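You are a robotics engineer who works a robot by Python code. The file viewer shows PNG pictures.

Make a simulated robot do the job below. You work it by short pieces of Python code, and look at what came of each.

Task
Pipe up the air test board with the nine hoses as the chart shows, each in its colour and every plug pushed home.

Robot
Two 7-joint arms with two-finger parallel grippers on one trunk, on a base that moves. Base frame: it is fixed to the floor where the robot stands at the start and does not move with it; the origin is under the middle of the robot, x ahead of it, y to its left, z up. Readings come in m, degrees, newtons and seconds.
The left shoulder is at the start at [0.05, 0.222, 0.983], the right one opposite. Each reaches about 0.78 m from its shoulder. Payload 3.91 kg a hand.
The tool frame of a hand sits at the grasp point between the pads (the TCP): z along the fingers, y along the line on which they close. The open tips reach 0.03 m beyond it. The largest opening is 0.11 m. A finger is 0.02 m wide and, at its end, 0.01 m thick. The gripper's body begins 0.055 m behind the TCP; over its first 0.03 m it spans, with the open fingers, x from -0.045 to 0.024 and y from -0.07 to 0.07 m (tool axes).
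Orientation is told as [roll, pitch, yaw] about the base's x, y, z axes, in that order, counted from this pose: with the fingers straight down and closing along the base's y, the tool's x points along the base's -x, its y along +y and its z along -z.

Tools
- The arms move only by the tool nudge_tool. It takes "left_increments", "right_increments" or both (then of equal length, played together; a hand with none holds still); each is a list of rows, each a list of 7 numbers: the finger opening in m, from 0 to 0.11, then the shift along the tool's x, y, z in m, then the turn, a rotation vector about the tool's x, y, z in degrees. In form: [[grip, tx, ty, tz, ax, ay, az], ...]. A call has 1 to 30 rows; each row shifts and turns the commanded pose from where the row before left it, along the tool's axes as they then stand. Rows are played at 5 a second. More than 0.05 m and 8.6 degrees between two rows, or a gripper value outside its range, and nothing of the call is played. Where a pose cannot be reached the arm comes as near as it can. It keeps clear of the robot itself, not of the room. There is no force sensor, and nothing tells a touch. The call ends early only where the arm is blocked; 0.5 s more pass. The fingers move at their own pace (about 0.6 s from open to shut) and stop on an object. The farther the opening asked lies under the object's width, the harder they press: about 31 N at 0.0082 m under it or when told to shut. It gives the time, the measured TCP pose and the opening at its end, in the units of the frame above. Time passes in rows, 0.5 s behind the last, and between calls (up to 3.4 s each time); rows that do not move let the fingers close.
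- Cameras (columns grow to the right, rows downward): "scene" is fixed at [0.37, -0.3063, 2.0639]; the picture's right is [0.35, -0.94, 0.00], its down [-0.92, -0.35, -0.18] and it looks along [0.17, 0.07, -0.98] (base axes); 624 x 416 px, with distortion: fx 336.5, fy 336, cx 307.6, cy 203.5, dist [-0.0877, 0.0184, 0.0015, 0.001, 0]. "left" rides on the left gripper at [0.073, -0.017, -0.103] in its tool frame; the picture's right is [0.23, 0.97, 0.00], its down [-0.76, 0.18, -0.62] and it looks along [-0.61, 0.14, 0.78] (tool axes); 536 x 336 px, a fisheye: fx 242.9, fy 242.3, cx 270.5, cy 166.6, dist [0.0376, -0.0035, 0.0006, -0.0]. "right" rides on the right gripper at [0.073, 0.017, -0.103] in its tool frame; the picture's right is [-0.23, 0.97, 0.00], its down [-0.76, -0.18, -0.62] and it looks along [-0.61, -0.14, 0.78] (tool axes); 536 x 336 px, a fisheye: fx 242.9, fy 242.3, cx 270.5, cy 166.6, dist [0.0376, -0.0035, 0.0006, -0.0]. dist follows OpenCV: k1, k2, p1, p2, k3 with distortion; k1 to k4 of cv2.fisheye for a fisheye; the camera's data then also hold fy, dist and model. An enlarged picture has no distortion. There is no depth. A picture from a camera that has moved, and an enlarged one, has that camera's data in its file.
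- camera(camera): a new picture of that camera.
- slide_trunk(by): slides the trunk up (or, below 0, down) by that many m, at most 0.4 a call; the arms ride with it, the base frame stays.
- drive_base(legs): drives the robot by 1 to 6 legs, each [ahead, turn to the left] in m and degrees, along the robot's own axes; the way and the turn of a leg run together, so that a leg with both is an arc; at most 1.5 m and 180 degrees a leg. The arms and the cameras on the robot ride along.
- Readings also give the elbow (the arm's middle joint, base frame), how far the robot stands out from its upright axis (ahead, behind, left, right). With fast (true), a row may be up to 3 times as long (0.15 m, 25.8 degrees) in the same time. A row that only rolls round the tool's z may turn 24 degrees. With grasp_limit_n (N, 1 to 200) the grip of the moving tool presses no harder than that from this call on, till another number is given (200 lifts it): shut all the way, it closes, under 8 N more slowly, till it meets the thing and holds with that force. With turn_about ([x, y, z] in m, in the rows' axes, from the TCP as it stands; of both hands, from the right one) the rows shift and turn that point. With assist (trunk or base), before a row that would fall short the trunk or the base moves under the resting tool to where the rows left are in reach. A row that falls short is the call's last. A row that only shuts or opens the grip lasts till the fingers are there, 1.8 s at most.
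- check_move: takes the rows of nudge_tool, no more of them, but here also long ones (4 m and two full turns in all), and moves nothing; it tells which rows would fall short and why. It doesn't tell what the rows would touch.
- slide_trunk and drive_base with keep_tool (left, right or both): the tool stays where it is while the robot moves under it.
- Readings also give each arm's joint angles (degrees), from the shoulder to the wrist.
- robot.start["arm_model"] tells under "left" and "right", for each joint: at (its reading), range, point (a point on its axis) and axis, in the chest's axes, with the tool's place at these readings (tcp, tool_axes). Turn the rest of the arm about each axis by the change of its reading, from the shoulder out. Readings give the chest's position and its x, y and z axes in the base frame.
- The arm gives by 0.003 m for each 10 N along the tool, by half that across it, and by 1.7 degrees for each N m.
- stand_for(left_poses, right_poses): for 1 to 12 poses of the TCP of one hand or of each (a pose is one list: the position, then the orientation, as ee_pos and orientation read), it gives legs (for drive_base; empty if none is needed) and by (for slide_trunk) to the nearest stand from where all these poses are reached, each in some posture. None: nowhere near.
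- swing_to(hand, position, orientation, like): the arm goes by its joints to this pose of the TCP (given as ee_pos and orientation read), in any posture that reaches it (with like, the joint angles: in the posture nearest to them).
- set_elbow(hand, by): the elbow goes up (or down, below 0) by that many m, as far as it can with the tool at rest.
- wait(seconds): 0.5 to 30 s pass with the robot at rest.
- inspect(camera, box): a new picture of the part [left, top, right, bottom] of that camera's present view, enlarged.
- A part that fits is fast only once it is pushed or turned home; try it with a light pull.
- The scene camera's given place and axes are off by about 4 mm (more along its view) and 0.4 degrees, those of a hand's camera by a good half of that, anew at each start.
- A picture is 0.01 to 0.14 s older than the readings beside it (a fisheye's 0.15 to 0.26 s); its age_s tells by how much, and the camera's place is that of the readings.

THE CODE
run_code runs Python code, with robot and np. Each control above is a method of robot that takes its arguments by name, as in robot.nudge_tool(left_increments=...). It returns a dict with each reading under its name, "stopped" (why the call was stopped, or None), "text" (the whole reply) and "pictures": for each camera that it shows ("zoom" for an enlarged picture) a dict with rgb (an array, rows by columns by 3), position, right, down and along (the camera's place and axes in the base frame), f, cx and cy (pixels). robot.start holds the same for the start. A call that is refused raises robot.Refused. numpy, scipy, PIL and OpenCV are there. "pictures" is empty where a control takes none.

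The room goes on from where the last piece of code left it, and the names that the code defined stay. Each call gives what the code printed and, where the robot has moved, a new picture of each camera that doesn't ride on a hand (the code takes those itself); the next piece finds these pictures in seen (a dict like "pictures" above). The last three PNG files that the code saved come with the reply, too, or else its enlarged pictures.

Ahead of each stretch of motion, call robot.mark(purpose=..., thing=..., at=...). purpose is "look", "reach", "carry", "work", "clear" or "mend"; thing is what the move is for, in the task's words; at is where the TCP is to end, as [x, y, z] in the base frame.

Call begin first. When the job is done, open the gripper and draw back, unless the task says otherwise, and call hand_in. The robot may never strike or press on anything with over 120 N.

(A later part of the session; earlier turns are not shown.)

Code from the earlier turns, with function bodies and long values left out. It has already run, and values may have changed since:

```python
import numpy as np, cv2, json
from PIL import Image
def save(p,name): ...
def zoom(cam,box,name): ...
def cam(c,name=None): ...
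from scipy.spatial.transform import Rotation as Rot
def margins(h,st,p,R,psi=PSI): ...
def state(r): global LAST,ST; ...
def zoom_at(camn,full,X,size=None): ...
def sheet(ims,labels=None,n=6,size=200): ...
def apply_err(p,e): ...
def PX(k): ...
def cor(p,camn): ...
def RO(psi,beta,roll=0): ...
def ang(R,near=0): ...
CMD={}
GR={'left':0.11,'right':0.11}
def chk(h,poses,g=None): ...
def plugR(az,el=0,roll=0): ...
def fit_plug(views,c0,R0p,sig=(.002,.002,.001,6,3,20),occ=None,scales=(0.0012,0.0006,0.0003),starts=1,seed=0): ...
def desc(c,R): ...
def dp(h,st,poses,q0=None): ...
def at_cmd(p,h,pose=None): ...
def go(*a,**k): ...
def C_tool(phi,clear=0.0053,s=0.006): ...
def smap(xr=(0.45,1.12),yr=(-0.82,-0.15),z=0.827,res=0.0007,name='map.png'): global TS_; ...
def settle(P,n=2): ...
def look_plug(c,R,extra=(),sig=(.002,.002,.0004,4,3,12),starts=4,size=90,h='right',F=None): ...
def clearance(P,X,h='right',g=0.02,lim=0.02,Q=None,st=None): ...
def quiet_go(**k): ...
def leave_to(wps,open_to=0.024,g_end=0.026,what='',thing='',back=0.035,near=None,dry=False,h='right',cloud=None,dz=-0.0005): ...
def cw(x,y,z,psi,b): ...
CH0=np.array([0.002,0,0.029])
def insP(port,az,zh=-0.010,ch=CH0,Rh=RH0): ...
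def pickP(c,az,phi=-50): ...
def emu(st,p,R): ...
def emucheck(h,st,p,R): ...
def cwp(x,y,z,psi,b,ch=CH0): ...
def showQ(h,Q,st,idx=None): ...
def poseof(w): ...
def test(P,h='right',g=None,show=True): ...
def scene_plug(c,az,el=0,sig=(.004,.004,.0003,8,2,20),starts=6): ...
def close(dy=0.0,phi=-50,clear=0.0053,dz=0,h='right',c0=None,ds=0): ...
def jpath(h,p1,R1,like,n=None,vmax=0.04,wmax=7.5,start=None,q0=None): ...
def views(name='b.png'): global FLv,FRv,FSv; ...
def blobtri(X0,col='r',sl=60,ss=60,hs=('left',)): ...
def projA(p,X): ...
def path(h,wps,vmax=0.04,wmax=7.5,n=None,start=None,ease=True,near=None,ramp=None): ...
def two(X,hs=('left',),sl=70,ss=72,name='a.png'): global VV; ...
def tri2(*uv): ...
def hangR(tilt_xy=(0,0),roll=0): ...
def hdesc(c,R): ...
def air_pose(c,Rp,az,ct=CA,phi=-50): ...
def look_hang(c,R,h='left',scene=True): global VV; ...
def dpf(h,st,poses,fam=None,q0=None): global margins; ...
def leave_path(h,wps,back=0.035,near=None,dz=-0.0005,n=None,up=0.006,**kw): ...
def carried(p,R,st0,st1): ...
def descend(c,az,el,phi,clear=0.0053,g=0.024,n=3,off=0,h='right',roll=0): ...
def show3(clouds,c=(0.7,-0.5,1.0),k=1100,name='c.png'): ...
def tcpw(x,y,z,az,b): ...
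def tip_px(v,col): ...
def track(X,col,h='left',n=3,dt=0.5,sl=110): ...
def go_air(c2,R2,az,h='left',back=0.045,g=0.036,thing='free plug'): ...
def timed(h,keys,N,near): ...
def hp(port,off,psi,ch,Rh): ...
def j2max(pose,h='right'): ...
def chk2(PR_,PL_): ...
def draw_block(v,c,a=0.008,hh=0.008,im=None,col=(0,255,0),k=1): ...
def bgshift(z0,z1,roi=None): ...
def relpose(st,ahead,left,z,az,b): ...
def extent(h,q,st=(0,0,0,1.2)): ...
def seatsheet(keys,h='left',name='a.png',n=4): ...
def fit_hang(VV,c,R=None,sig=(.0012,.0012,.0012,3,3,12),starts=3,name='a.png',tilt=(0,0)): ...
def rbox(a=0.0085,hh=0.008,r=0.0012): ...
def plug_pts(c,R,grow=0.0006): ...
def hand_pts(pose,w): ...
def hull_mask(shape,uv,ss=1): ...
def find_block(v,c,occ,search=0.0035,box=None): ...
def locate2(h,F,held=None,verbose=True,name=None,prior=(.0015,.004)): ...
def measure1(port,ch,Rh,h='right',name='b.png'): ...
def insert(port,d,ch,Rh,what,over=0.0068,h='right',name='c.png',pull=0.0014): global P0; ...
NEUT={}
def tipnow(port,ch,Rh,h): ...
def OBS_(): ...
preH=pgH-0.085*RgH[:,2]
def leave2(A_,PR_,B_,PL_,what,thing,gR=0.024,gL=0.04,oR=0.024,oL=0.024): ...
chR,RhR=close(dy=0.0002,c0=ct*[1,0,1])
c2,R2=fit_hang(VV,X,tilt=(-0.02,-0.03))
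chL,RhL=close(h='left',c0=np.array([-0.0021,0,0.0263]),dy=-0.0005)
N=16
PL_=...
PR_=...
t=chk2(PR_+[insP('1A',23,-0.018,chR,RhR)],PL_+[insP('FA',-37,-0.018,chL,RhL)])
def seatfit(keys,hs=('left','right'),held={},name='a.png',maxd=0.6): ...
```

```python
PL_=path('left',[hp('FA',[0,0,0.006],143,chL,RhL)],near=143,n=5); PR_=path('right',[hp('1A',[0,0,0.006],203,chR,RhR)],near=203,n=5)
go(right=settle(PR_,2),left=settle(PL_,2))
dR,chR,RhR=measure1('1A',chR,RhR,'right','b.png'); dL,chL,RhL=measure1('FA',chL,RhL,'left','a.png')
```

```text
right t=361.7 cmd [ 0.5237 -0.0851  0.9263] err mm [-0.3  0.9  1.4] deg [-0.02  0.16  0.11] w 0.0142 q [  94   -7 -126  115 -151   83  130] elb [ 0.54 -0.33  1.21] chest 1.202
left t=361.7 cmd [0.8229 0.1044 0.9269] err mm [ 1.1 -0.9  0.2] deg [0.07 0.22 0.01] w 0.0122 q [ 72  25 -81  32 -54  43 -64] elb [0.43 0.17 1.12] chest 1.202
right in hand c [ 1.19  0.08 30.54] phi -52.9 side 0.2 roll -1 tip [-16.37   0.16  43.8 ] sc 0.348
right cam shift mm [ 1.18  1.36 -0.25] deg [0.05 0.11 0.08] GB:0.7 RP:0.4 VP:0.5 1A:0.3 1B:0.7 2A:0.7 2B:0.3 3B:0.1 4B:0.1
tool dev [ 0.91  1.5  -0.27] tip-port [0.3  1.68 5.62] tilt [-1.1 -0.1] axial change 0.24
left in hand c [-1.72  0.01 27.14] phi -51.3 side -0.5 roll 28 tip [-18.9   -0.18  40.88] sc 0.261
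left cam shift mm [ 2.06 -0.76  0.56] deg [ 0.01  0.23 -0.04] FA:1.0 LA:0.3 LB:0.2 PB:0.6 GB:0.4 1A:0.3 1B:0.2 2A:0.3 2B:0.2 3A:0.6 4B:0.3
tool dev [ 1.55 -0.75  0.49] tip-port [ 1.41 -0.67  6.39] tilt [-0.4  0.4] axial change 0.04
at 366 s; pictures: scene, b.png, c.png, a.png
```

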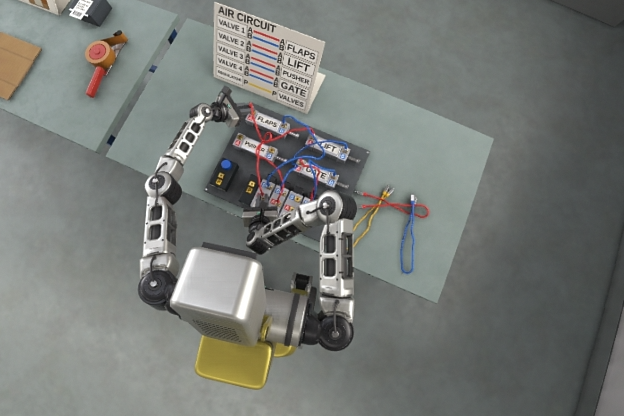

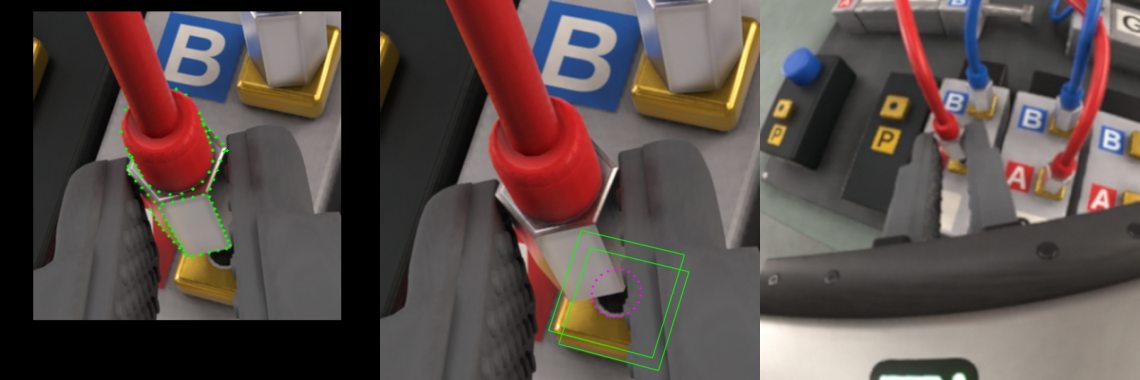

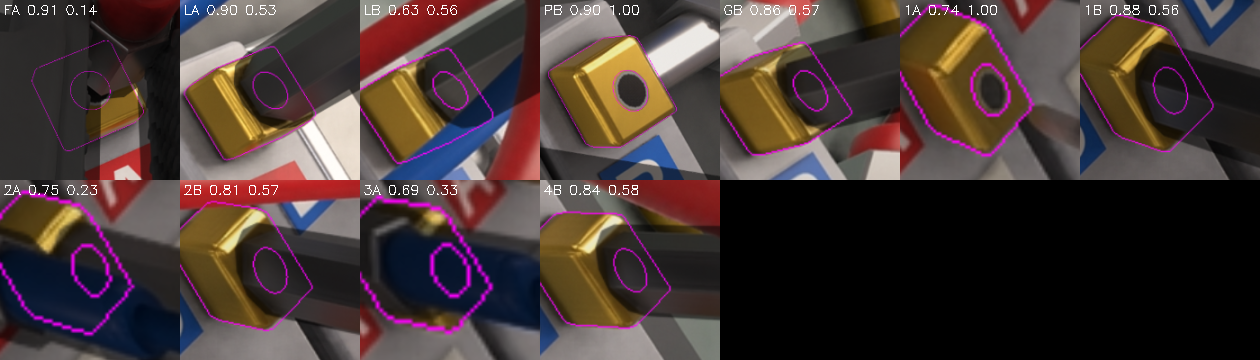

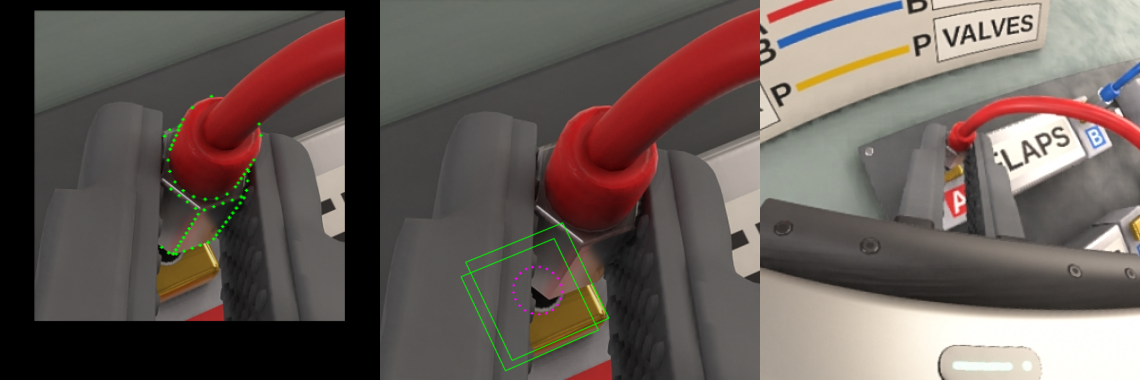

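```python
dL,chL,RhL=measure1('FA',chL,RhL,'left','a.png')
okL=insert('FA',dL,chL,RhL,'red plug into FLAPS A',h='left'); print(okL)
```

```text
left in hand c [-1.7   0.01 27.15] phi -51.2 side -0.6 roll 29 tip [-18.85  -0.22  40.93] sc 0.271
left cam shift mm [ 2.06 -0.74  0.56] deg [ 0.01  0.24 -0.04] FA:1.0 LA:0.3 LB:0.3 PB:0.7 GB:0.4 1A:0.3 1B:0.2 2A:0.3 2B:0.3 3A:0.6 4B:0.3
tool dev [ 1.55 -0.72  0.49] tip-port [ 1.48 -0.65  6.4 ] tilt [-0.2  0.4] axial change -0.01
entered tip [-0.39  0.31 -3.83] dev [ 1.  -0.4  2.1] slide in hand 0.00
pressed tip [  0.3   -0.41 -11.39] dev [ 1.2 -0.7  5.8] slide in hand 0.02
pressed more tip [  0.32  -0.45 -11.4 ] dev [ 1.2 -0.7  7. ] slide in hand -0.01
load mm 6.6
pulled tip [  0.31  -0.16 -10.96] dev [ 1.2 -0.4 -0.5] slide in hand 0.01
pull mm -0.9
True
at 375 s; pictures: scene, a.png, c.png
```

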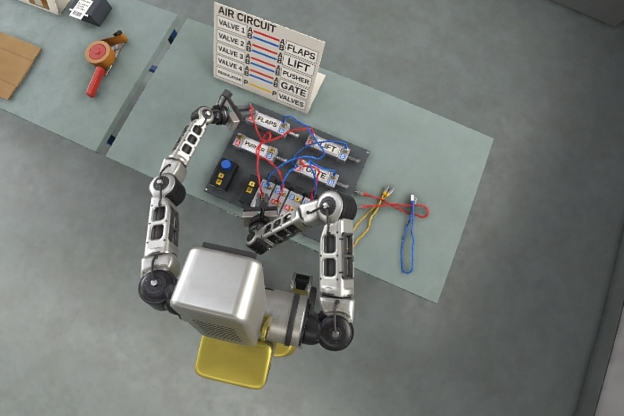

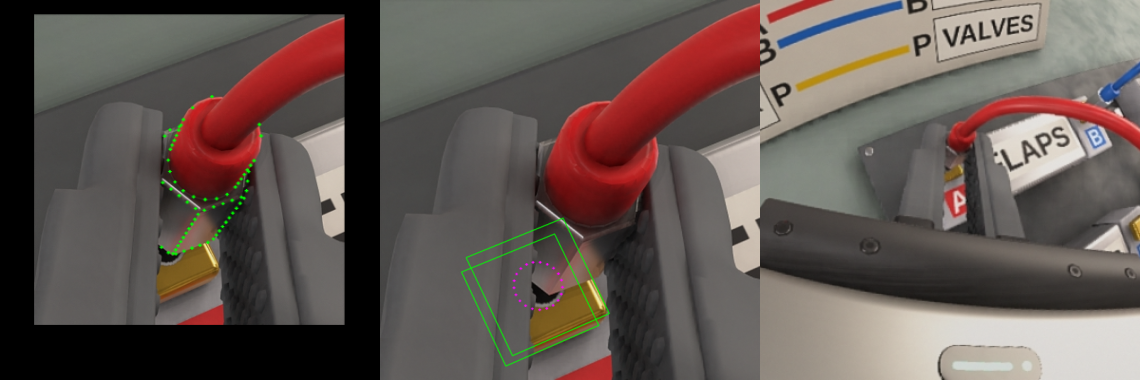

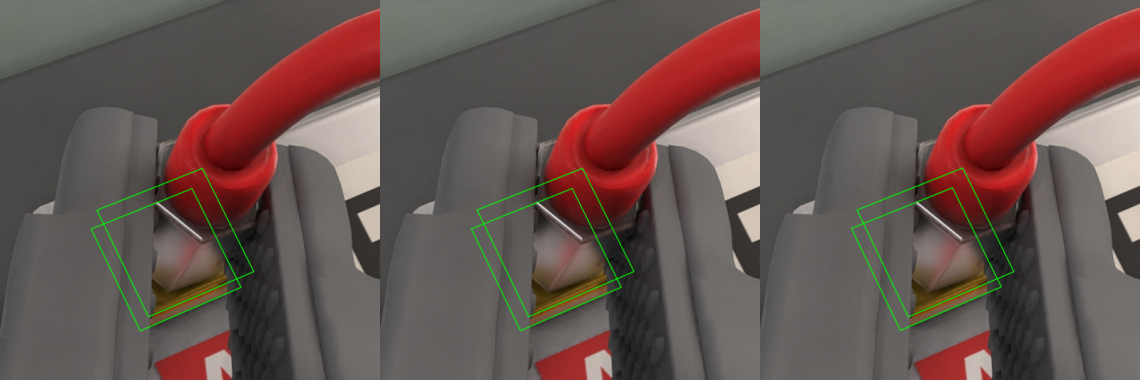

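```python
dR,chR,RhR=measure1('1A',chR,RhR,'right','b.png')
okR=insert('1A',dR,chR,RhR,'red plug into valve 1 A',h='right',over=0.0072); print(okR)
```

```text
right in hand c [ 1.09  0.07 30.64] phi -53.1 side 0.1 roll -1 tip [-16.51   0.12  43.84] sc 0.356
right cam shift mm [ 1.61  1.28 -0.24] deg [0.06 0.11 0.06] GB:0.7 RP:0.4 VP:0.5 1A:0.3 1B:0.7 2A:0.7 2B:0.3 3B:0.1 4B:0.1
tool dev [ 1.36  1.44 -0.26] tip-port [0.69 1.62 5.51] tilt [-1.4 -0.1] axial change 0.14
entered tip [-0.1  -0.16 -3.16] dev [1.2 1.3 2. ] slide in hand 0.00
pressed tip [ 0.08  0.04 -9.87] dev [1.4 1.6 7.1] slide in hand 0.10
load mm 7.4
pulled tip [-0.12 -0.04 -9.68] dev [ 1.3  1.5 -1.5] slide in hand 0.09
pull mm -1.2
True
at 378 s; pictures: scene, b.png, c.png
```

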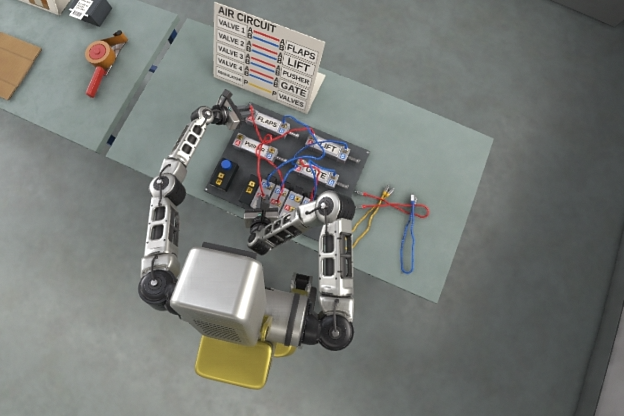

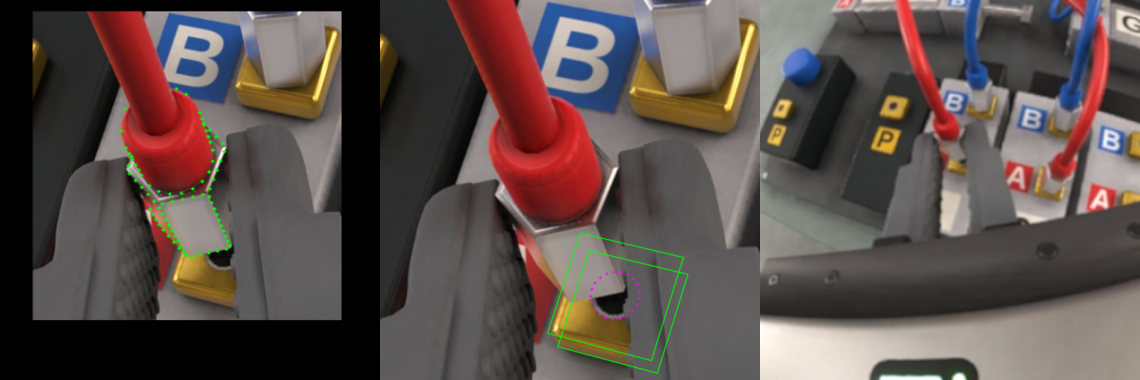

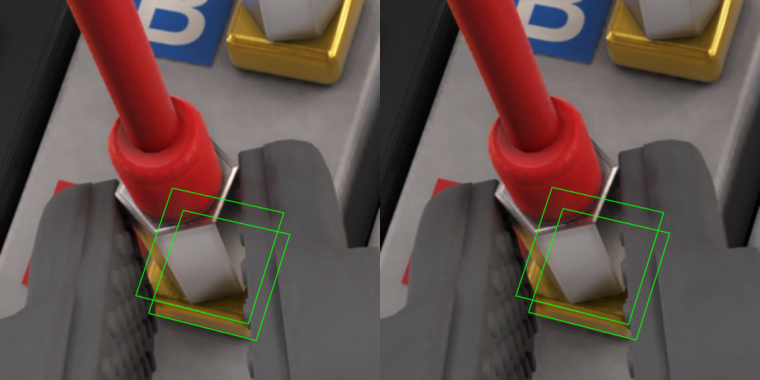

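```python
smap((0.44,0.84),(-0.76,-0.34),res=0.00045,name='map.png')
F=cor(cam('scene'),'scene'); z1=zoom_at('scene',F,np.array([0.73,-0.59,0.835]),45); save(z1,'b.png')
cP,RP_,v1,zs=scene_plug([0.748,-0.583,0.843],12,el=5,sig=(.004,.004,.005,6,6,20),starts=12); Image.fromarray(v1).save('a.png')
```

```text
scene c [ 0.7454 -0.5886  0.8429] az 12.4 el -5.5 roll 17 sc 0.394
at 378 s; pictures: map.png, b.png, a.png
```

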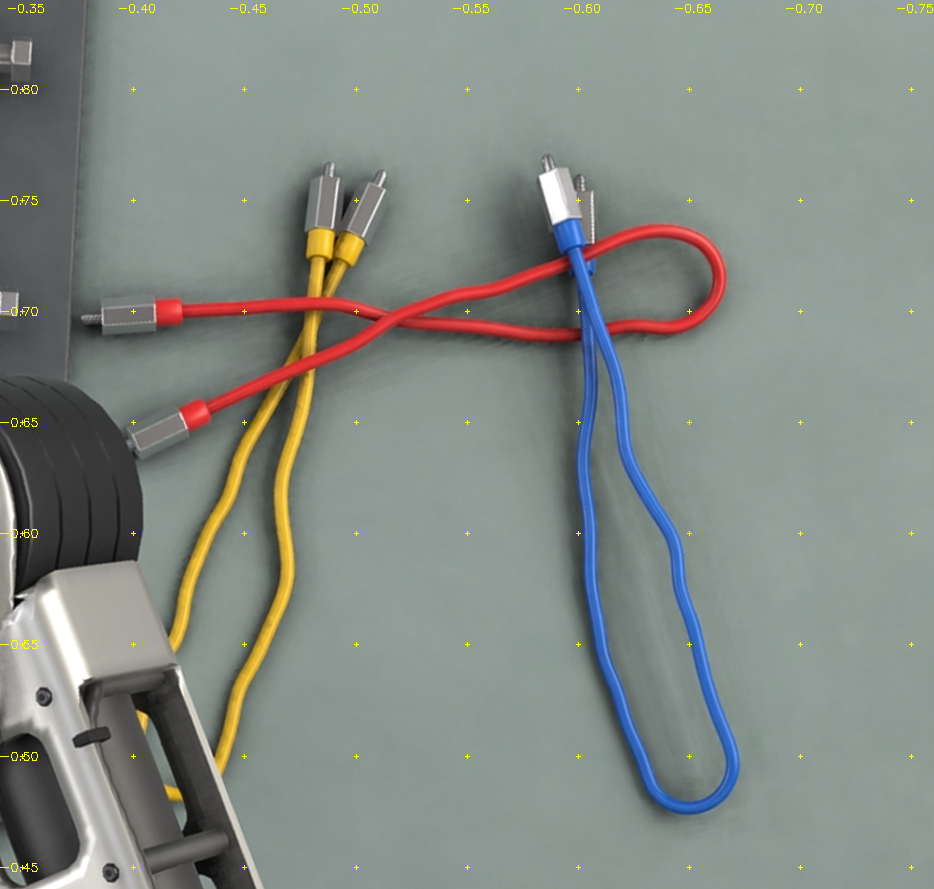

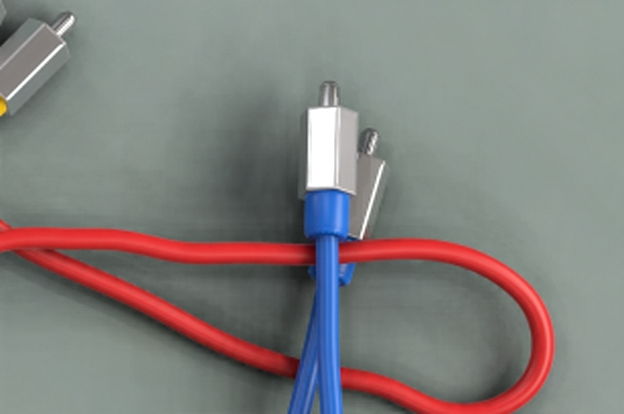

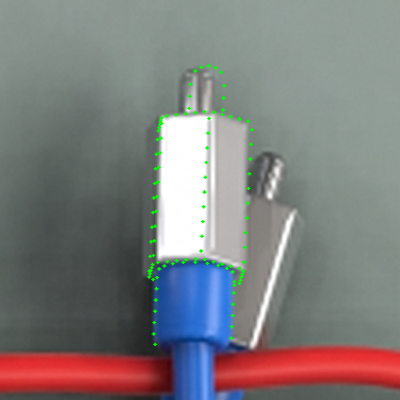

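```python
import inspect as _i
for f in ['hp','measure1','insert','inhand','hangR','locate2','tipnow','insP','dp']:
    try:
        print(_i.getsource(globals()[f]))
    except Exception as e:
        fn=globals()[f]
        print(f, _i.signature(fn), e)
print(CH0,NEUT,ST,GR)
for h in CMD: print(h,CMD[h][0],ang(CMD[h][1],180))
```

```text
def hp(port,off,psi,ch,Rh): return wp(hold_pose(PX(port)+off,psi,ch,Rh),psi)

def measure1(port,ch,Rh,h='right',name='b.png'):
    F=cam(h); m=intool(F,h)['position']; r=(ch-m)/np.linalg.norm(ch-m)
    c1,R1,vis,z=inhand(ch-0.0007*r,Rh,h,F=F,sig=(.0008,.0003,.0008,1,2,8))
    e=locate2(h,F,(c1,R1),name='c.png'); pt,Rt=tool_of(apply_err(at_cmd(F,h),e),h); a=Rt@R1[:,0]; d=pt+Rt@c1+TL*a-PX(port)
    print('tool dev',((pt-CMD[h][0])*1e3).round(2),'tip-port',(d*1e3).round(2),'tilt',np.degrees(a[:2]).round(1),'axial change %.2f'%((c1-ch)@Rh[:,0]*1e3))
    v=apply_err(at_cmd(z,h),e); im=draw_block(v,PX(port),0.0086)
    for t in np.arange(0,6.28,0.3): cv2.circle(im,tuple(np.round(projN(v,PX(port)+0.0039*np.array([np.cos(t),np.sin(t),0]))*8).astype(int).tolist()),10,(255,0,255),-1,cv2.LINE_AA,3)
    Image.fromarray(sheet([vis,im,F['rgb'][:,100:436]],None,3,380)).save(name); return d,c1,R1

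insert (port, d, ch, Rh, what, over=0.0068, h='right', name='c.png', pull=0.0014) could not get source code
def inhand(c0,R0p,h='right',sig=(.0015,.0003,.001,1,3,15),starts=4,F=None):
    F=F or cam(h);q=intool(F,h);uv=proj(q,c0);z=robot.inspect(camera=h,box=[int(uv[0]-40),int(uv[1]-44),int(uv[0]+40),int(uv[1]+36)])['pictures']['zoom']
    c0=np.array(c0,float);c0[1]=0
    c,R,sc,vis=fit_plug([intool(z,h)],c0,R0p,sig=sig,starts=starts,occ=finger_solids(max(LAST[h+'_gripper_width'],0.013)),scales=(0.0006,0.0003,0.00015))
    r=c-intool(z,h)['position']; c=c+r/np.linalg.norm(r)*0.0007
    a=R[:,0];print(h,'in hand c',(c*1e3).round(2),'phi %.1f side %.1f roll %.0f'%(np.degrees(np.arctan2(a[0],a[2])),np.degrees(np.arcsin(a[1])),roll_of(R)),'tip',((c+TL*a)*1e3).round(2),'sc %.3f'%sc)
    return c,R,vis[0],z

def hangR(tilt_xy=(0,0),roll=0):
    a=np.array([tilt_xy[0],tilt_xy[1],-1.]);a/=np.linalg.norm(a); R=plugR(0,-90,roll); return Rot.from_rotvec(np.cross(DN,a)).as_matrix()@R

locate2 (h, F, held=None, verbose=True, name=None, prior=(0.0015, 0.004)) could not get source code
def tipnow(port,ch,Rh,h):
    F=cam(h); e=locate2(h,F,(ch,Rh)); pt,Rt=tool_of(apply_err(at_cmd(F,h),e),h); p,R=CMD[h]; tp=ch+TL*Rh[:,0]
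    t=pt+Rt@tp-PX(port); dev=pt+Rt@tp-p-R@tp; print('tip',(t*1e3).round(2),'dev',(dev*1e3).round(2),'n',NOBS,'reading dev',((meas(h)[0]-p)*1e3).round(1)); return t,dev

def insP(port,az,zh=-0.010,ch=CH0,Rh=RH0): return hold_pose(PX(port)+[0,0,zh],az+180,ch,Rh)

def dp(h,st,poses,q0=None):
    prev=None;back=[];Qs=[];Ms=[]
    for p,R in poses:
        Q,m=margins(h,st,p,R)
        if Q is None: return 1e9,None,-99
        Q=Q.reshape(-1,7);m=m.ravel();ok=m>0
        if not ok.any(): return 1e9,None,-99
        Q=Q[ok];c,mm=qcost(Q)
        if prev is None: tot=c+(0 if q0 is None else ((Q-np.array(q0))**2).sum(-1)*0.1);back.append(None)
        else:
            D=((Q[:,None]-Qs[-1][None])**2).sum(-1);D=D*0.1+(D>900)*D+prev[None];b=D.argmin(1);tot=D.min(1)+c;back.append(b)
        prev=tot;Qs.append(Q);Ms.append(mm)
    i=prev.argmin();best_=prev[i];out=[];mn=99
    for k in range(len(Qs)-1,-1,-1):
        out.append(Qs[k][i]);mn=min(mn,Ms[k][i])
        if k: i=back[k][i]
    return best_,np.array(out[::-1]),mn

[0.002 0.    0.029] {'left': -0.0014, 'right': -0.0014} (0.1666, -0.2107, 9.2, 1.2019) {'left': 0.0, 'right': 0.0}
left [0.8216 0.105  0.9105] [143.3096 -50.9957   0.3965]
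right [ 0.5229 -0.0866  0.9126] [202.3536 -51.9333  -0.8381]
at 378 s; pictures: none, as the robot has not moved
```

```python
smap((0.42,0.86),(-0.80,-0.33),z=0.83,res=0.0005,name='map.png')
c3,R3_,vis,z=scene_plug((0.7454,-0.5886,0.843),12,0,sig=(.003,.003,.003,6,6,20))
Image.fromarray(sheet([vis,z['rgb']],None,2,500)).save('a.png')
views('b.png')
```

```text
scene c [ 0.7453 -0.5886  0.8427] az 12.4 el -7.3 roll 20 sc 0.400
at 378 s; pictures: map.png, a.png, b.png
```

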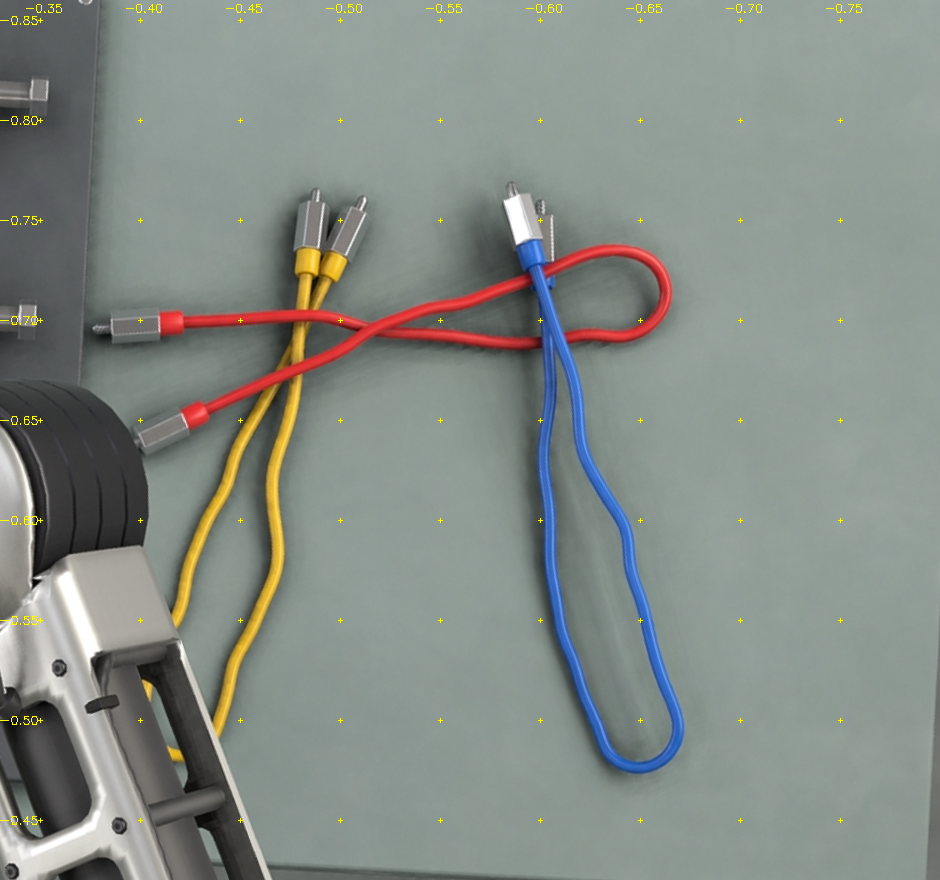

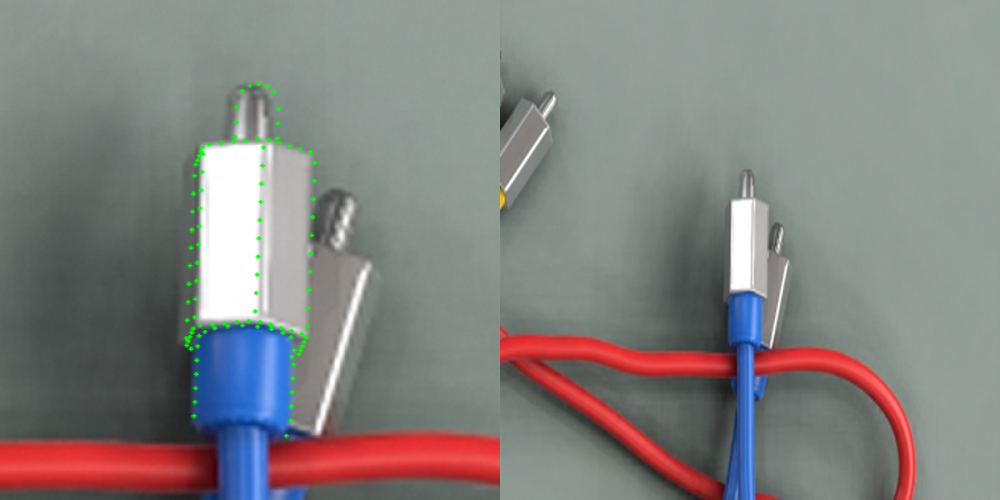

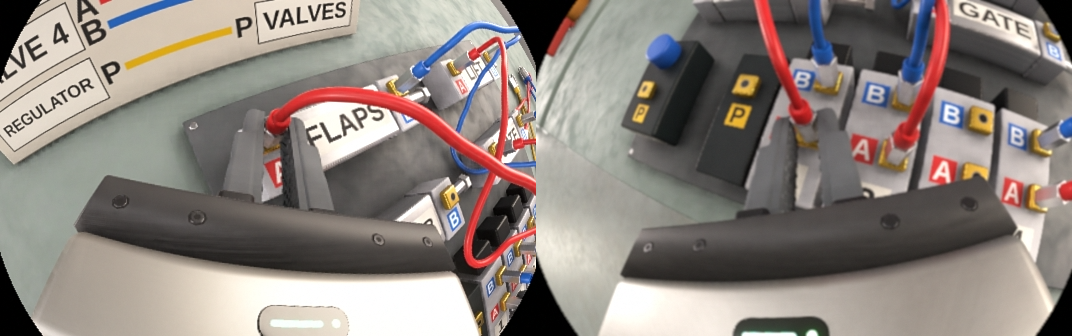

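```python
cB=np.array([0.7453,-0.5886,0.8427]); azB=372.4; elB=-3
bB=40+elB; pg=cB-RO(azB,bB)@C_tool(-50,0.005)
A_,PR_=leave_path('right',[cwp(0.495,-0.10,1.02,208,-45),cwp(0.47,-0.22,1.12,245,-25),cwp(0.55,-0.42,1.08,310,10),(pg+[0,0,0.07],azB,bB),(pg+[0,0,0.025],azB,bB)],near=202,dz=NEUT['right'],back=0.035,up=0.01)
test(A_+PR_,'right'); 
cost,Q,mn=dp('right',ST,PR_,LAST['right_joint angles']); print(Q[::4].round())
clearance(PR_,OBS_(),'right',0.024)
print(preH)
B_,PL_=leave_path('left',[cwp(0.76,0.17,1.0,140,-52),cwp(0.60,0.16,1.05,128,-55),(np.array([0.497,0.080,1.066]),120,-56)],near=143,dz=NEUT['left'],back=0.035,up=0.01,n=len(PR_))
test(B_+PL_,'left'); clearance(PL_,OBS_(),'left',0.024)
print(chk2(A_+PR_,B_+PL_)[:400])
```

```text
right 35 1101 3 [  94.   76. -126.   90. -104.   22. -158.] every row is in reach
[[  93.   -7. -127.  118. -152.   86.  131.]
 [  96.   12.  -91.  136. -127.   94.  100.]
 [ 109.   41.  -79.  140.  -85.   76.   53.]
 [ 117.   55.  -89.  134.  -64.   81.    6.]
 [ 119.   59.  -97.  128.  -67.   95.  -32.]
 [ 123.   67. -107.  128.  -85.   97.  -69.]
 [ 127.   79. -126.  123. -107.   79. -109.]
 [ 117.   82. -135.  100. -105.   38. -155.]]
  min 0.000 finger row 0/32 at [ 0.53 -0.11  0.92] | close: 0:fi0 1:fi0
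[0.4971 0.0743 1.062 ]
left 35 139 12 [  0.  61.  10. 124. -73.  70. -41.] every row is in reach
  min 0.000 finger row 0/32 at [0.84 0.1  0.9 ] | close: 0:fi0 1:fi0 2:fi15
every row is in reach
at 378 s; pictures: scene
```

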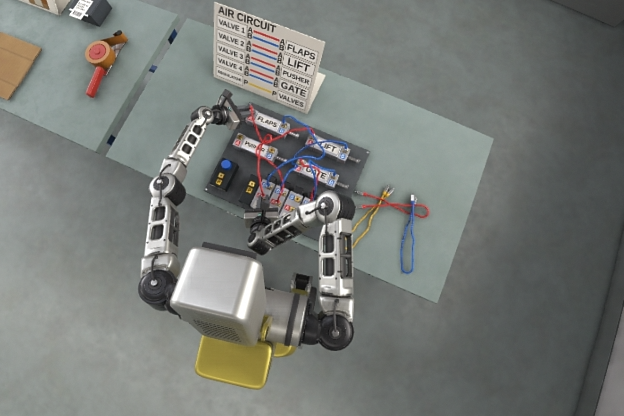

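```python
print([j['range'] for j in robot.start['arm_model']['right']['joints']] if 'joints' in robot.start['arm_model']['right'] else robot.start['arm_model']['right'])
for az_,b_ in [(372,37),(380,37),(372,42),(365,37)]:
    Q,m=margins('right',ST,cB-RO(az_,b_)@C_tool(-50,0.005),RO(az_,b_)); Q=Q.reshape(-1,7); m=m.ravel(); ok=(m>0)&(Q[:,5]>0)&(Q[:,1]<90)
    print(az_,b_); print(np.c_[Q[ok],m[ok]].round()[::max(1,ok.sum()//8)])
Px=PR_+path('right',[(pg,380,bB)],start=PR_[-1],near=372)
print(chk('right',A_+Px)[:300])
```

```text
{'at': [135.16, -6.06, 78.6, 71.52, 48.4, 115.16, 100.1], 'range': [[-66.0, 170.0], [-23.0, 147.0], [-147.0, 147.0], [2.0, 144.0], [-164.0, 164.0], [-115.0, 115.0], [-172.0, 172.0]], 'point': [[0.05, -0.1578, 0.0], [0.05, -0.2222, 0.0], [0.1126, -0.2128, 0.0629], [0.2573, -0.2103, 0.2141], [0.2857, -0.2842, 0.2653], [0.3167, -0.4588, 0.3486], [0.3168, -0.4588, 0.2936]], 'axis': [[0.0, -1.0, 0.0], [0.709, 0.0, -0.7052], [0.7012, 0.1056, 0.7051], [0.7098, -0.1965, -0.6765], [0.1586, -0.8911, 0.4253], [0.9845, 0.1755, 0.0005], [0.0006, 0.0, -1.0]], 'slides': [False, False, False, False, False, False, False], 'tcp': [0.3169, -0.4588, 0.1586], 'tool_axes': [[-1.0, -0.0002, -0.0006], [-0.0002, 1.0, 0.0], [0.0006, 0.0, -1.0]]}
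372 37
[[ 100.   71. -141.   87. -107.   14. -149.    6.]
 [  70.   76. -100.   87. -109.   24. -159.   13.]
 [  32.   73.  -53.   87. -113.   33. -166.    6.]
 [   7.   46.    3.   87. -130.   60.  172.    0.]
 [  59.   -9.   87.   87.  157.   81.   95.    7.]
 [  69.   -8.  100.   87.  148.   77.   85.   15.]
 [  79.   -6.  112.   87.  140.   70.   76.   17.]
 [  88.   -1.  124.   87.  133.   63.   68.   22.]
 [  96.    6.  135.   87.  126.   55.   60.   12.]
 [ 103.   13.  145.   87.  120.   46.   53.    2.]]
380 37
[[  98.   71. -139.   83.  -72.   13.  169.    3.]
 [  12.   62.  -18.   83. -109.   46.  168.    4.]
 [   8.   53.   -4.   83. -117.   55.  163.    9.]
 [   9.   43.    7.   83. -125.   64.  157.   15.]
 [  63.   -6.   92.   83.  154.   84.   85.   10.]
 [  73.   -4.  104.   83.  144.   79.   76.   19.]
 [  82.   -1.  116.   83.  135.   73.   68.   22.]
 [  90.    4.  127.   83.  126.   65.   61.   20.]
 [  97.   11.  138.   83.  118.   56.   55.    9.]]
372 42
[[  97.   73. -140.   89. -134.    9. -124.    7.]
 [  61.   77.  -94.   89. -119.   18. -151.   21.]
 [  22.   74.  -45.   89. -117.   27. -164.    8.]
 [   3.   44.    6.   89. -129.   54.  170.    2.]
 [  68.   -8.  102.   89.  155.   78.   82.    9.]
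 [  78.   -5.  114.   89.  147.   73.   72.   17.]
 [  87.   -0.  125.   89.  140.   66.   63.   22.]
 [  95.    7.  136.   89.  133.   59.   54.   11.]
 [ 101.   14.  145.   89.  127.   51.   46.    2.]]
365 37
[[ 101.   70. -142.   89. -127.   18. -122.    5.]
 [  58.   76.  -86.   89. -123.   30. -143.   29.]
 [  19.   68.  -34.   89. -125.   42. -156.   16.]
 [   8.   55.  -10.   89. -131.   53. -168.    4.]
 [  58.  -12.   87.   89.  157.   77.  101.    7.]
 [  72.  -11.  104.   89.  147.   70.   88.   12.]
 [  85.   -6.  120.   89.  138.   62.   76.   17.]
 [  96.    3.  135.   89.  130.   51.   64.   12.]]
right hand would fall short: row 30 (row 30: joint 7 at its end (1 is at the shoulder); short by 0.011 m and 3.0 degrees; another posture of the arm reaches the last pose; with assist the robot looks for a place from which the rows are in reach)
at 378 s; pictures: scene
```

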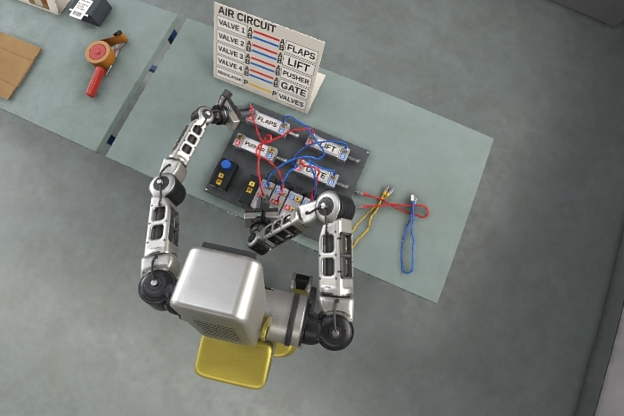

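```python
azB=371.0; pg=cB-RO(azB,bB)@C_tool(-50,0.005)
A_,PR_=leave_path('right',[cwp(0.495,-0.10,1.02,208,-45),cwp(0.47,-0.22,1.12,245,-25),cwp(0.55,-0.42,1.08,310,10),(pg+[0,0,0.07],azB,bB),(pg+[0,0,0.025],azB,bB)],near=202,dz=NEUT['right'],back=0.035,up=0.01)
B_,PL_=leave_path('left',[cwp(0.76,0.17,1.0,140,-52),cwp(0.60,0.16,1.05,128,-55),(np.array([0.497,0.080,1.066]),120,-56)],near=143,dz=NEUT['left'],back=0.035,up=0.01,n=len(PR_))
ok=leave2(A_,PR_,B_,PL_,'plugs of the red hose valve 1 A - FLAPS A','plug of the last blue hose')
print(ok,LAST['right_joint angles'])
c1,R1,vis,v=look_plug(cB,plugR(12.4,-5,20),sig=(.002,.002,.003,4,6,15))
Image.fromarray(sheet(vis+[v['rgb']],None,2,450)).save('a.png'); views('b.png')
```

```text
right t=386.8 cmd [ 0.7294 -0.5917  0.8925] err mm [ 1.   0.3 -0.6] deg [-0.1   0.08 -0.16] w 0.0241 q [  81   78 -110   90 -108   26 -156] elb [ 0.38 -0.69  1.19] chest 1.202
left t=386.8 cmd [0.497 0.08  1.066] err mm [-0.2  1.4 -0.1] deg [-0.03 -0.15  0.27] w 0.0406 q [ 71  92 -78 124 -48  44 -58] elb [0.15 0.31 1.2 ] chest 1.202
True [81.1, 77.5, -110.1, 90.0, -108.5, 25.7, -156.0]
c [ 0.7446 -0.5888  0.8396] az 14.7 el -6.2 roll 27 sc 0.229
at 387 s; pictures: scene, a.png, b.png
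```

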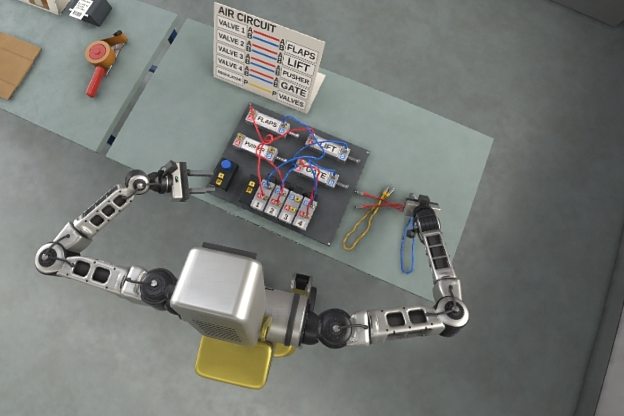

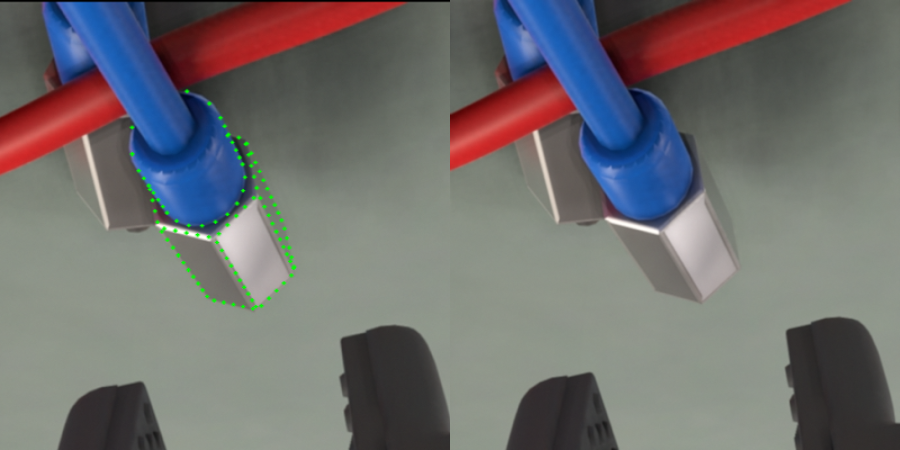

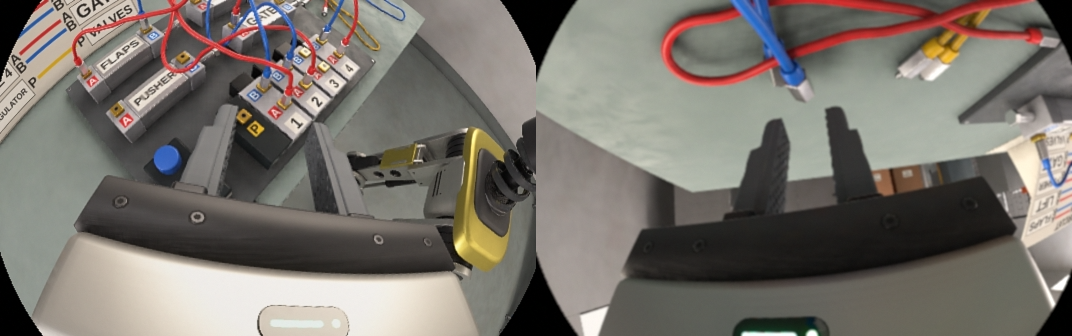

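```python
zS=z
best_=[]
for el0 in (-15,-5,5,15):
    for r0 in (0,20,40):
        c_,R_,sc_,vis_=fit_plug([v,zS],cB,plugR(12.4,el0,r0),sig=(.003,.003,.004,5,8,15),starts=2,scales=(0.0012,0.0006,0.0003,0.00015)); best_.append((sc_,c_,R_,vis_))
best_.sort(key=lambda o:-o[0])
for o in best_[:5]: print(round(o[0],3),desc(o[1],o[2]))
c1,R1=best_[0][1:3]
c2_,R2_,sc2,vis2=fit_plug([v],c1,R1,sig=(.002,.002,.002,3,5,10),starts=6,scales=(0.0006,0.0003,0.00015)); print(round(sc2,3),desc(c2_,R2_))
Image.fromarray(sheet(best_[0][3]+vis2,None,3,420)).save('a.png')
```

```text
0.255 c [ 0.7464 -0.5888  0.8385] az 14.4 el -6.1 roll 26
0.254 c [ 0.7465 -0.5889  0.8384] az 14.2 el -6.3 roll 25
0.253 c [ 0.7464 -0.5888  0.8385] az 14.4 el -6.1 roll 26
0.252 c [ 0.7465 -0.5889  0.8384] az 14.1 el -6.3 roll 25
0.252 c [ 0.7464 -0.5888  0.8386] az 14.5 el -6.3 roll 26
0.232 c [ 0.7459 -0.5887  0.8388] az 14.9 el -6.1 roll 27
at 387 s; pictures: a.png
```

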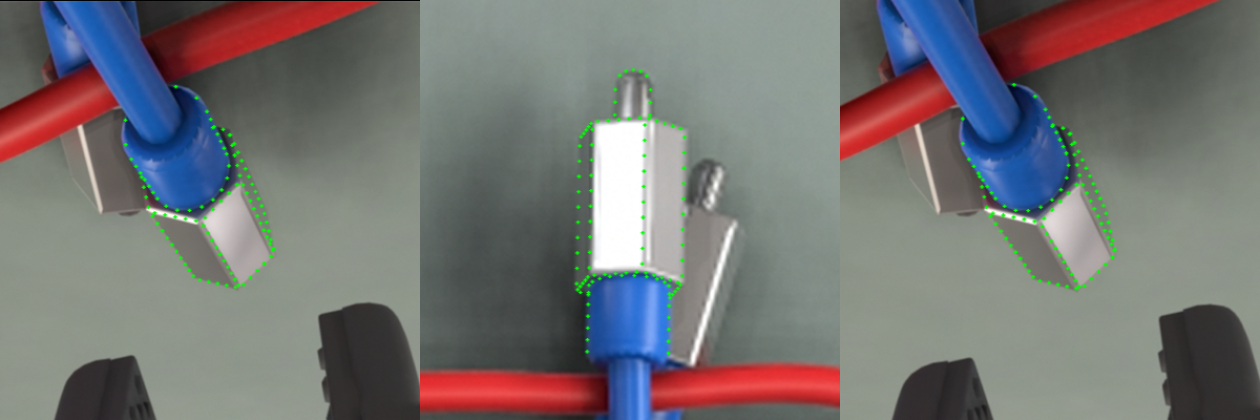

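```python
res=[]
for az0 in (-8,0,8):
    for r0 in (0,30):
        c_,R_,sc_,vis_=fit_plug([v,zS],np.array([0.739,-0.599,0.8275]),plugR(az0,0,r0),sig=(.003,.002,.0006,5,2,15),starts=2,scales=(0.0012,0.0006,0.0003)); res.append((sc_,c_,R_,vis_))
res.sort(key=lambda o:-o[0])
for o in res[:4]: print(round(o[0],3),desc(o[1],o[2]))
Image.fromarray(sheet(res[0][3],None,2,450)).save('a.png')
cB=np.array([0.7464,-0.5888,0.8385]); aB=plugR(14.4,-6.2)[:,0]
Rg=Rot.from_rotvec(np.radians(-12)*aB).as_matrix()@RO(374.4,40-6.2); pg=cB-Rg@C_tool(-50,0.005); aG=ang(Rg,372); print(aG,pg)
P=path('right',[(pg+[0,0,0.011],*aG),(pg,*aG)],near=372); test(P)
```

```text
0.216 c [ 0.7398 -0.6013  0.8273] az 2.0 el -2.1 roll 5
0.213 c [ 0.7398 -0.6011  0.8273] az 2.6 el -1.5 roll 8
0.207 c [ 0.7399 -0.6002  0.8271] az 5.5 el 0.5 roll 18
0.201 c [ 0.74   -0.6004  0.827 ] az 4.7 el 0.6 roll 17
[383.5528  32.8425 -14.242 ] [ 0.7308 -0.5877  0.8636]
right 3 35 19 [  73.   73. -105.   90. -128.   32. -147.] every row is in reach
at 387 s; pictures: scene, a.png
```

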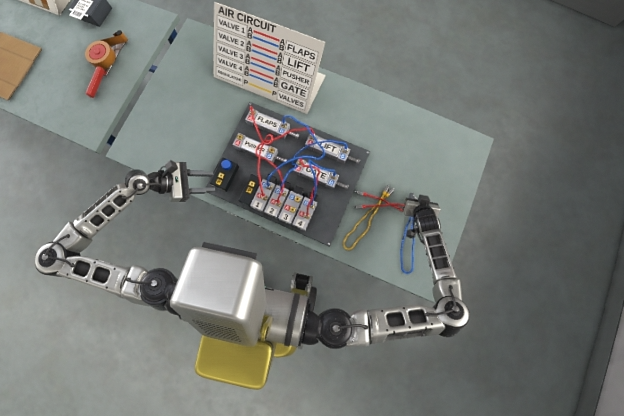

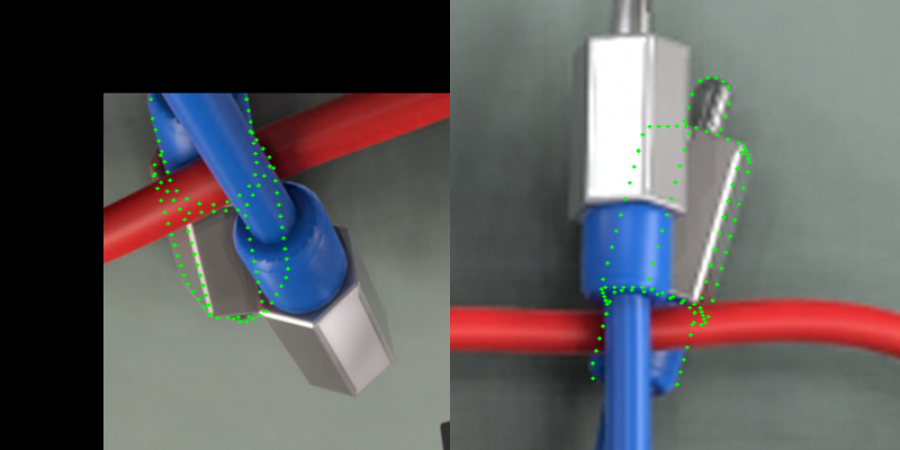

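```python
robot.mark(purpose='reach',thing='plug of the last blue hose',at=pg.tolist())
P=path('right',[(pg+[0,0,0.011],*aG),(pg,*aG)],near=372,n=4)
go(right=settle(P),gr=0.023,free=False)
c1,R1,vis,v=look_plug(cB,plugR(14.4,-6.2,26),sig=(.0015,.002,.0012,4,4,15)); ct=Rg.T@(c1-pg); f=np.radians(50); k=ct-[0.0098,0,0.0295]
print('in tool',(ct*1e3).round(1),'above corner %.1f, ahead %.1f'%(-(k[0]*np.cos(f)+k[2]*np.sin(f))*1e3,(-k[0]*np.sin(f)+k[2]*np.cos(f))*1e3))
Image.fromarray(sheet(vis+[v['rgb']],None,2,450)).save('b.png')
```

```text
right t=388.0 cmd [ 0.7308 -0.5877  0.8636] err mm [ 1.6  0.8 -2.1] deg [ 0.1  -0.13 -0.03] w 0.0229 q [  78   73 -110   90 -128   30 -146] elb [ 0.4  -0.68  1.17] chest 1.202
c [ 0.7451 -0.5893  0.8389] az 14.9 el -6.0 roll 29 sc 0.227
in tool [ 3.  -0.2 28.5] above corner 5.2, ahead 4.6
at 388 s; pictures: scene, b.png
```

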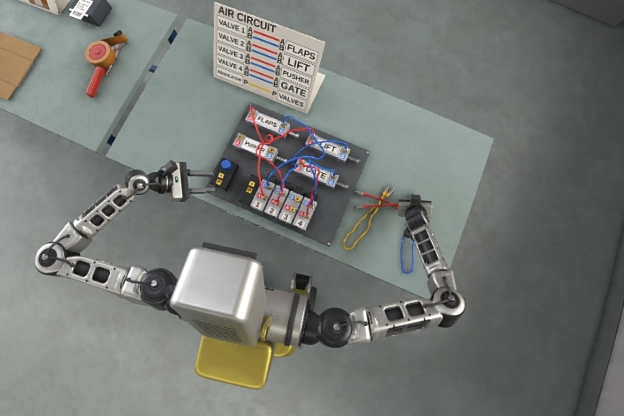

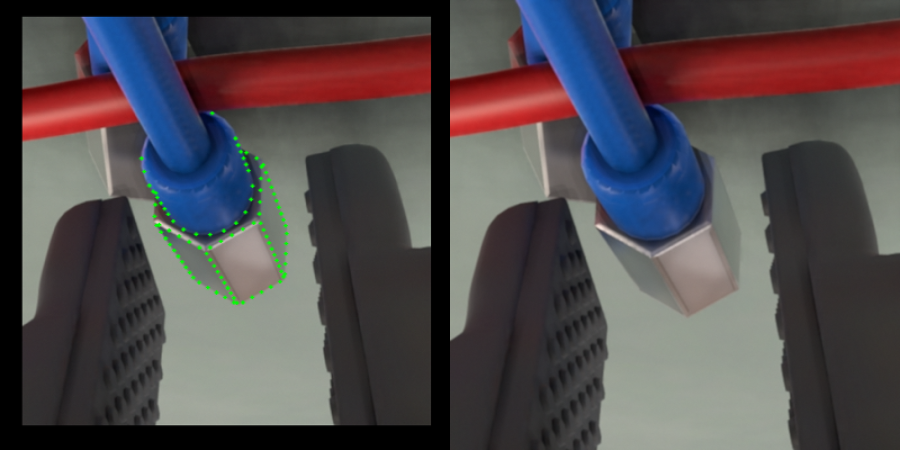

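```python
chR,RhR=close(dy=0,ds=-0.0008,c0=np.array([0.0024,0,0.029]))
```

```text
right t=388.9 cmd [ 0.73   -0.5879  0.8637] err mm [ 1.4 -0.   0.3] deg [ 0.1  -0.13 -0.13] w 0.0123 q [  78   73 -110   90 -128   30 -146] elb [ 0.4  -0.68  1.17] chest 1.202
right in hand c [ 3.01 -0.03 29.33] phi -48.4 side 0.1 roll 28 tip [-13.44  -0.01  43.93] sc 0.252
at 389 s; pictures: scene, a.png
```

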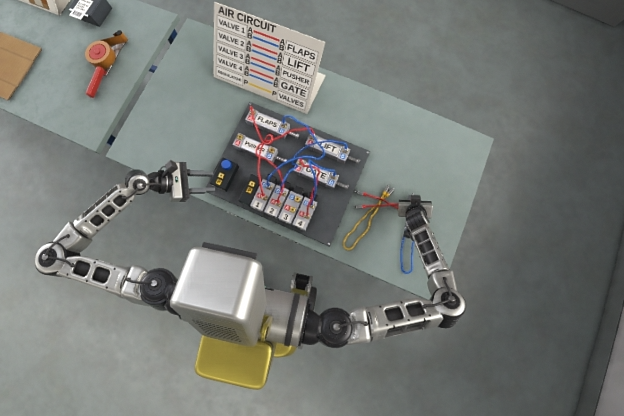

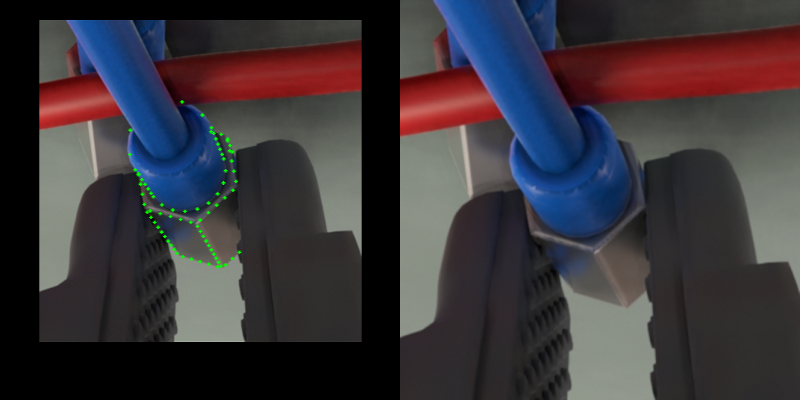

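```python
p0=CMD['right'][0]; a0=ang(CMD['right'][1],380)
P=path('right',[(p0+[-0.006,0,0.03],380,31,-12),cwp(0.63,-0.59,1.0,345,15),cwp(0.535,-0.575,1.17,295,-18),cwp(0.52,-0.52,1.30,258,-42),cwp(0.535,-0.46,1.375,245,-50)],near=380,ramp=(3,5))
if test(P):
    cost,Q,mn=dp('right',ST,P,LAST['right_joint angles']); print(Q[::4].round())
    robot.mark(purpose='carry',thing='last blue hose',at=P[-1][0].tolist())
    go(right=settle(P,2),gr=0.0)
    smap((0.35,0.86),(-0.80,-0.25),z=0.83,res=0.0006,name='map.png'); views('b.png')
```

```text
right 26 690 15 [ 29. 129.   1.  96. -12.  81. -44.] right hand would fall short: row 15, 16, 17, 18, 19 (row 15: joint 1, 6 at its end (1 is at the shoulder); short by 0.015 m and 5.0 degrees; another posture of the arm reaches the last pose; with assist the robot looks for a place from which the rows are in re
at 389 s; pictures: scene
```

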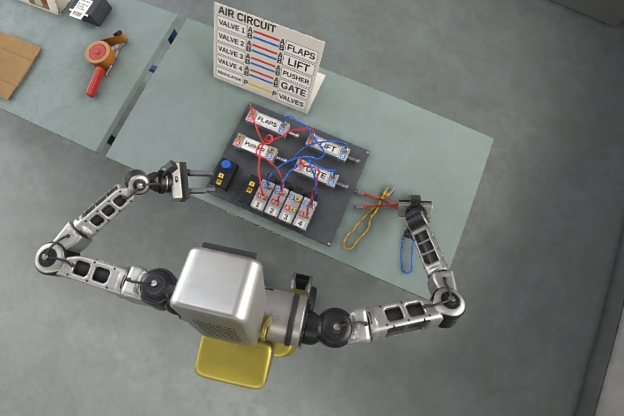

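```python
cands={
'a':[(p0+[-0.006,0,0.03],380,31,-12),cwp(0.64,-0.59,0.98,335,5),cwp(0.56,-0.57,1.13,285,-36),cwp(0.54,-0.52,1.28,255,-52),cwp(0.535,-0.46,1.375,245,-52)],
'b':[(p0+[-0.006,0,0.03],380,31,-12),cwp(0.64,-0.59,0.98,325,5),cwp(0.565,-0.56,1.13,265,-34),cwp(0.545,-0.51,1.28,245,-50),cwp(0.535,-0.46,1.375,240,-52)],
'c':[(p0+[-0.006,0,0.03],380,31,-12),cwp(0.64,-0.59,0.97,320,0),cwp(0.55,-0.55,1.10,258,-40),cwp(0.535,-0.50,1.26,240,-54),cwp(0.535,-0.46,1.375,238,-55)],
}
for k,w in cands.items():
    P=path('right',w,near=380,ramp=(3,5)); print(k); test(P)
    cost,Q,mn=dp('right',ST,P,LAST['right_joint angles']); print(Q[::5].round())
```

```text
a
right 28 1956 0 [ 31. 129.  -2.  97. -10.  80. -46.] every row is in reach
[[  66.   75.  -93.   92. -126.   36. -152.]
 [  33.   75.  -33.  101. -114.   80. -145.]
 [  48.   77.  -36.   97.  -95.  105. -119.]
 [  65.   83.  -48.   88.  -65.  112.  -95.]
 [  33.  111.  -23.   92.  -25.   93.  -79.]
 [  33.  128.   -6.   98.  -11.   80.  -50.]]
b
right 29 680 8 [ 34. 130.  -3.  99. -12.  76. -41.] every row is in reach
[[  79.   74. -109.   92. -125.   33. -149.]
 [  43.   77.  -47.  101. -115.   76. -141.]
 [  42.   76.  -33.   99. -101.  101. -114.]
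 [  46.   83.  -30.   95.  -76.  106.  -86.]
 [  40.  110.  -31.  100.  -37.   85.  -71.]
 [  39.  128.  -13.  102.  -14.   76.  -48.]]
c
right 31 587 11 [ 38. 131.  -7. 102. -10.  72. -42.] every row is in reach
[[  79.   74. -109.   92. -125.   33. -148.]
 [  46.   75.  -51.   98. -115.   76. -142.]
 [  43.   73.  -35.   95. -103.   99. -118.]
 [  40.   83.  -31.   95.  -76.  100.  -90.]
 [  48.  110.  -49.  105.  -40.   77.  -77.]
 [  53.  127.  -33.  113.  -18.   68.  -54.]
 [  38.  131.   -7.  102.  -10.   72.  -42.]]
at 389 s; pictures: scene
```

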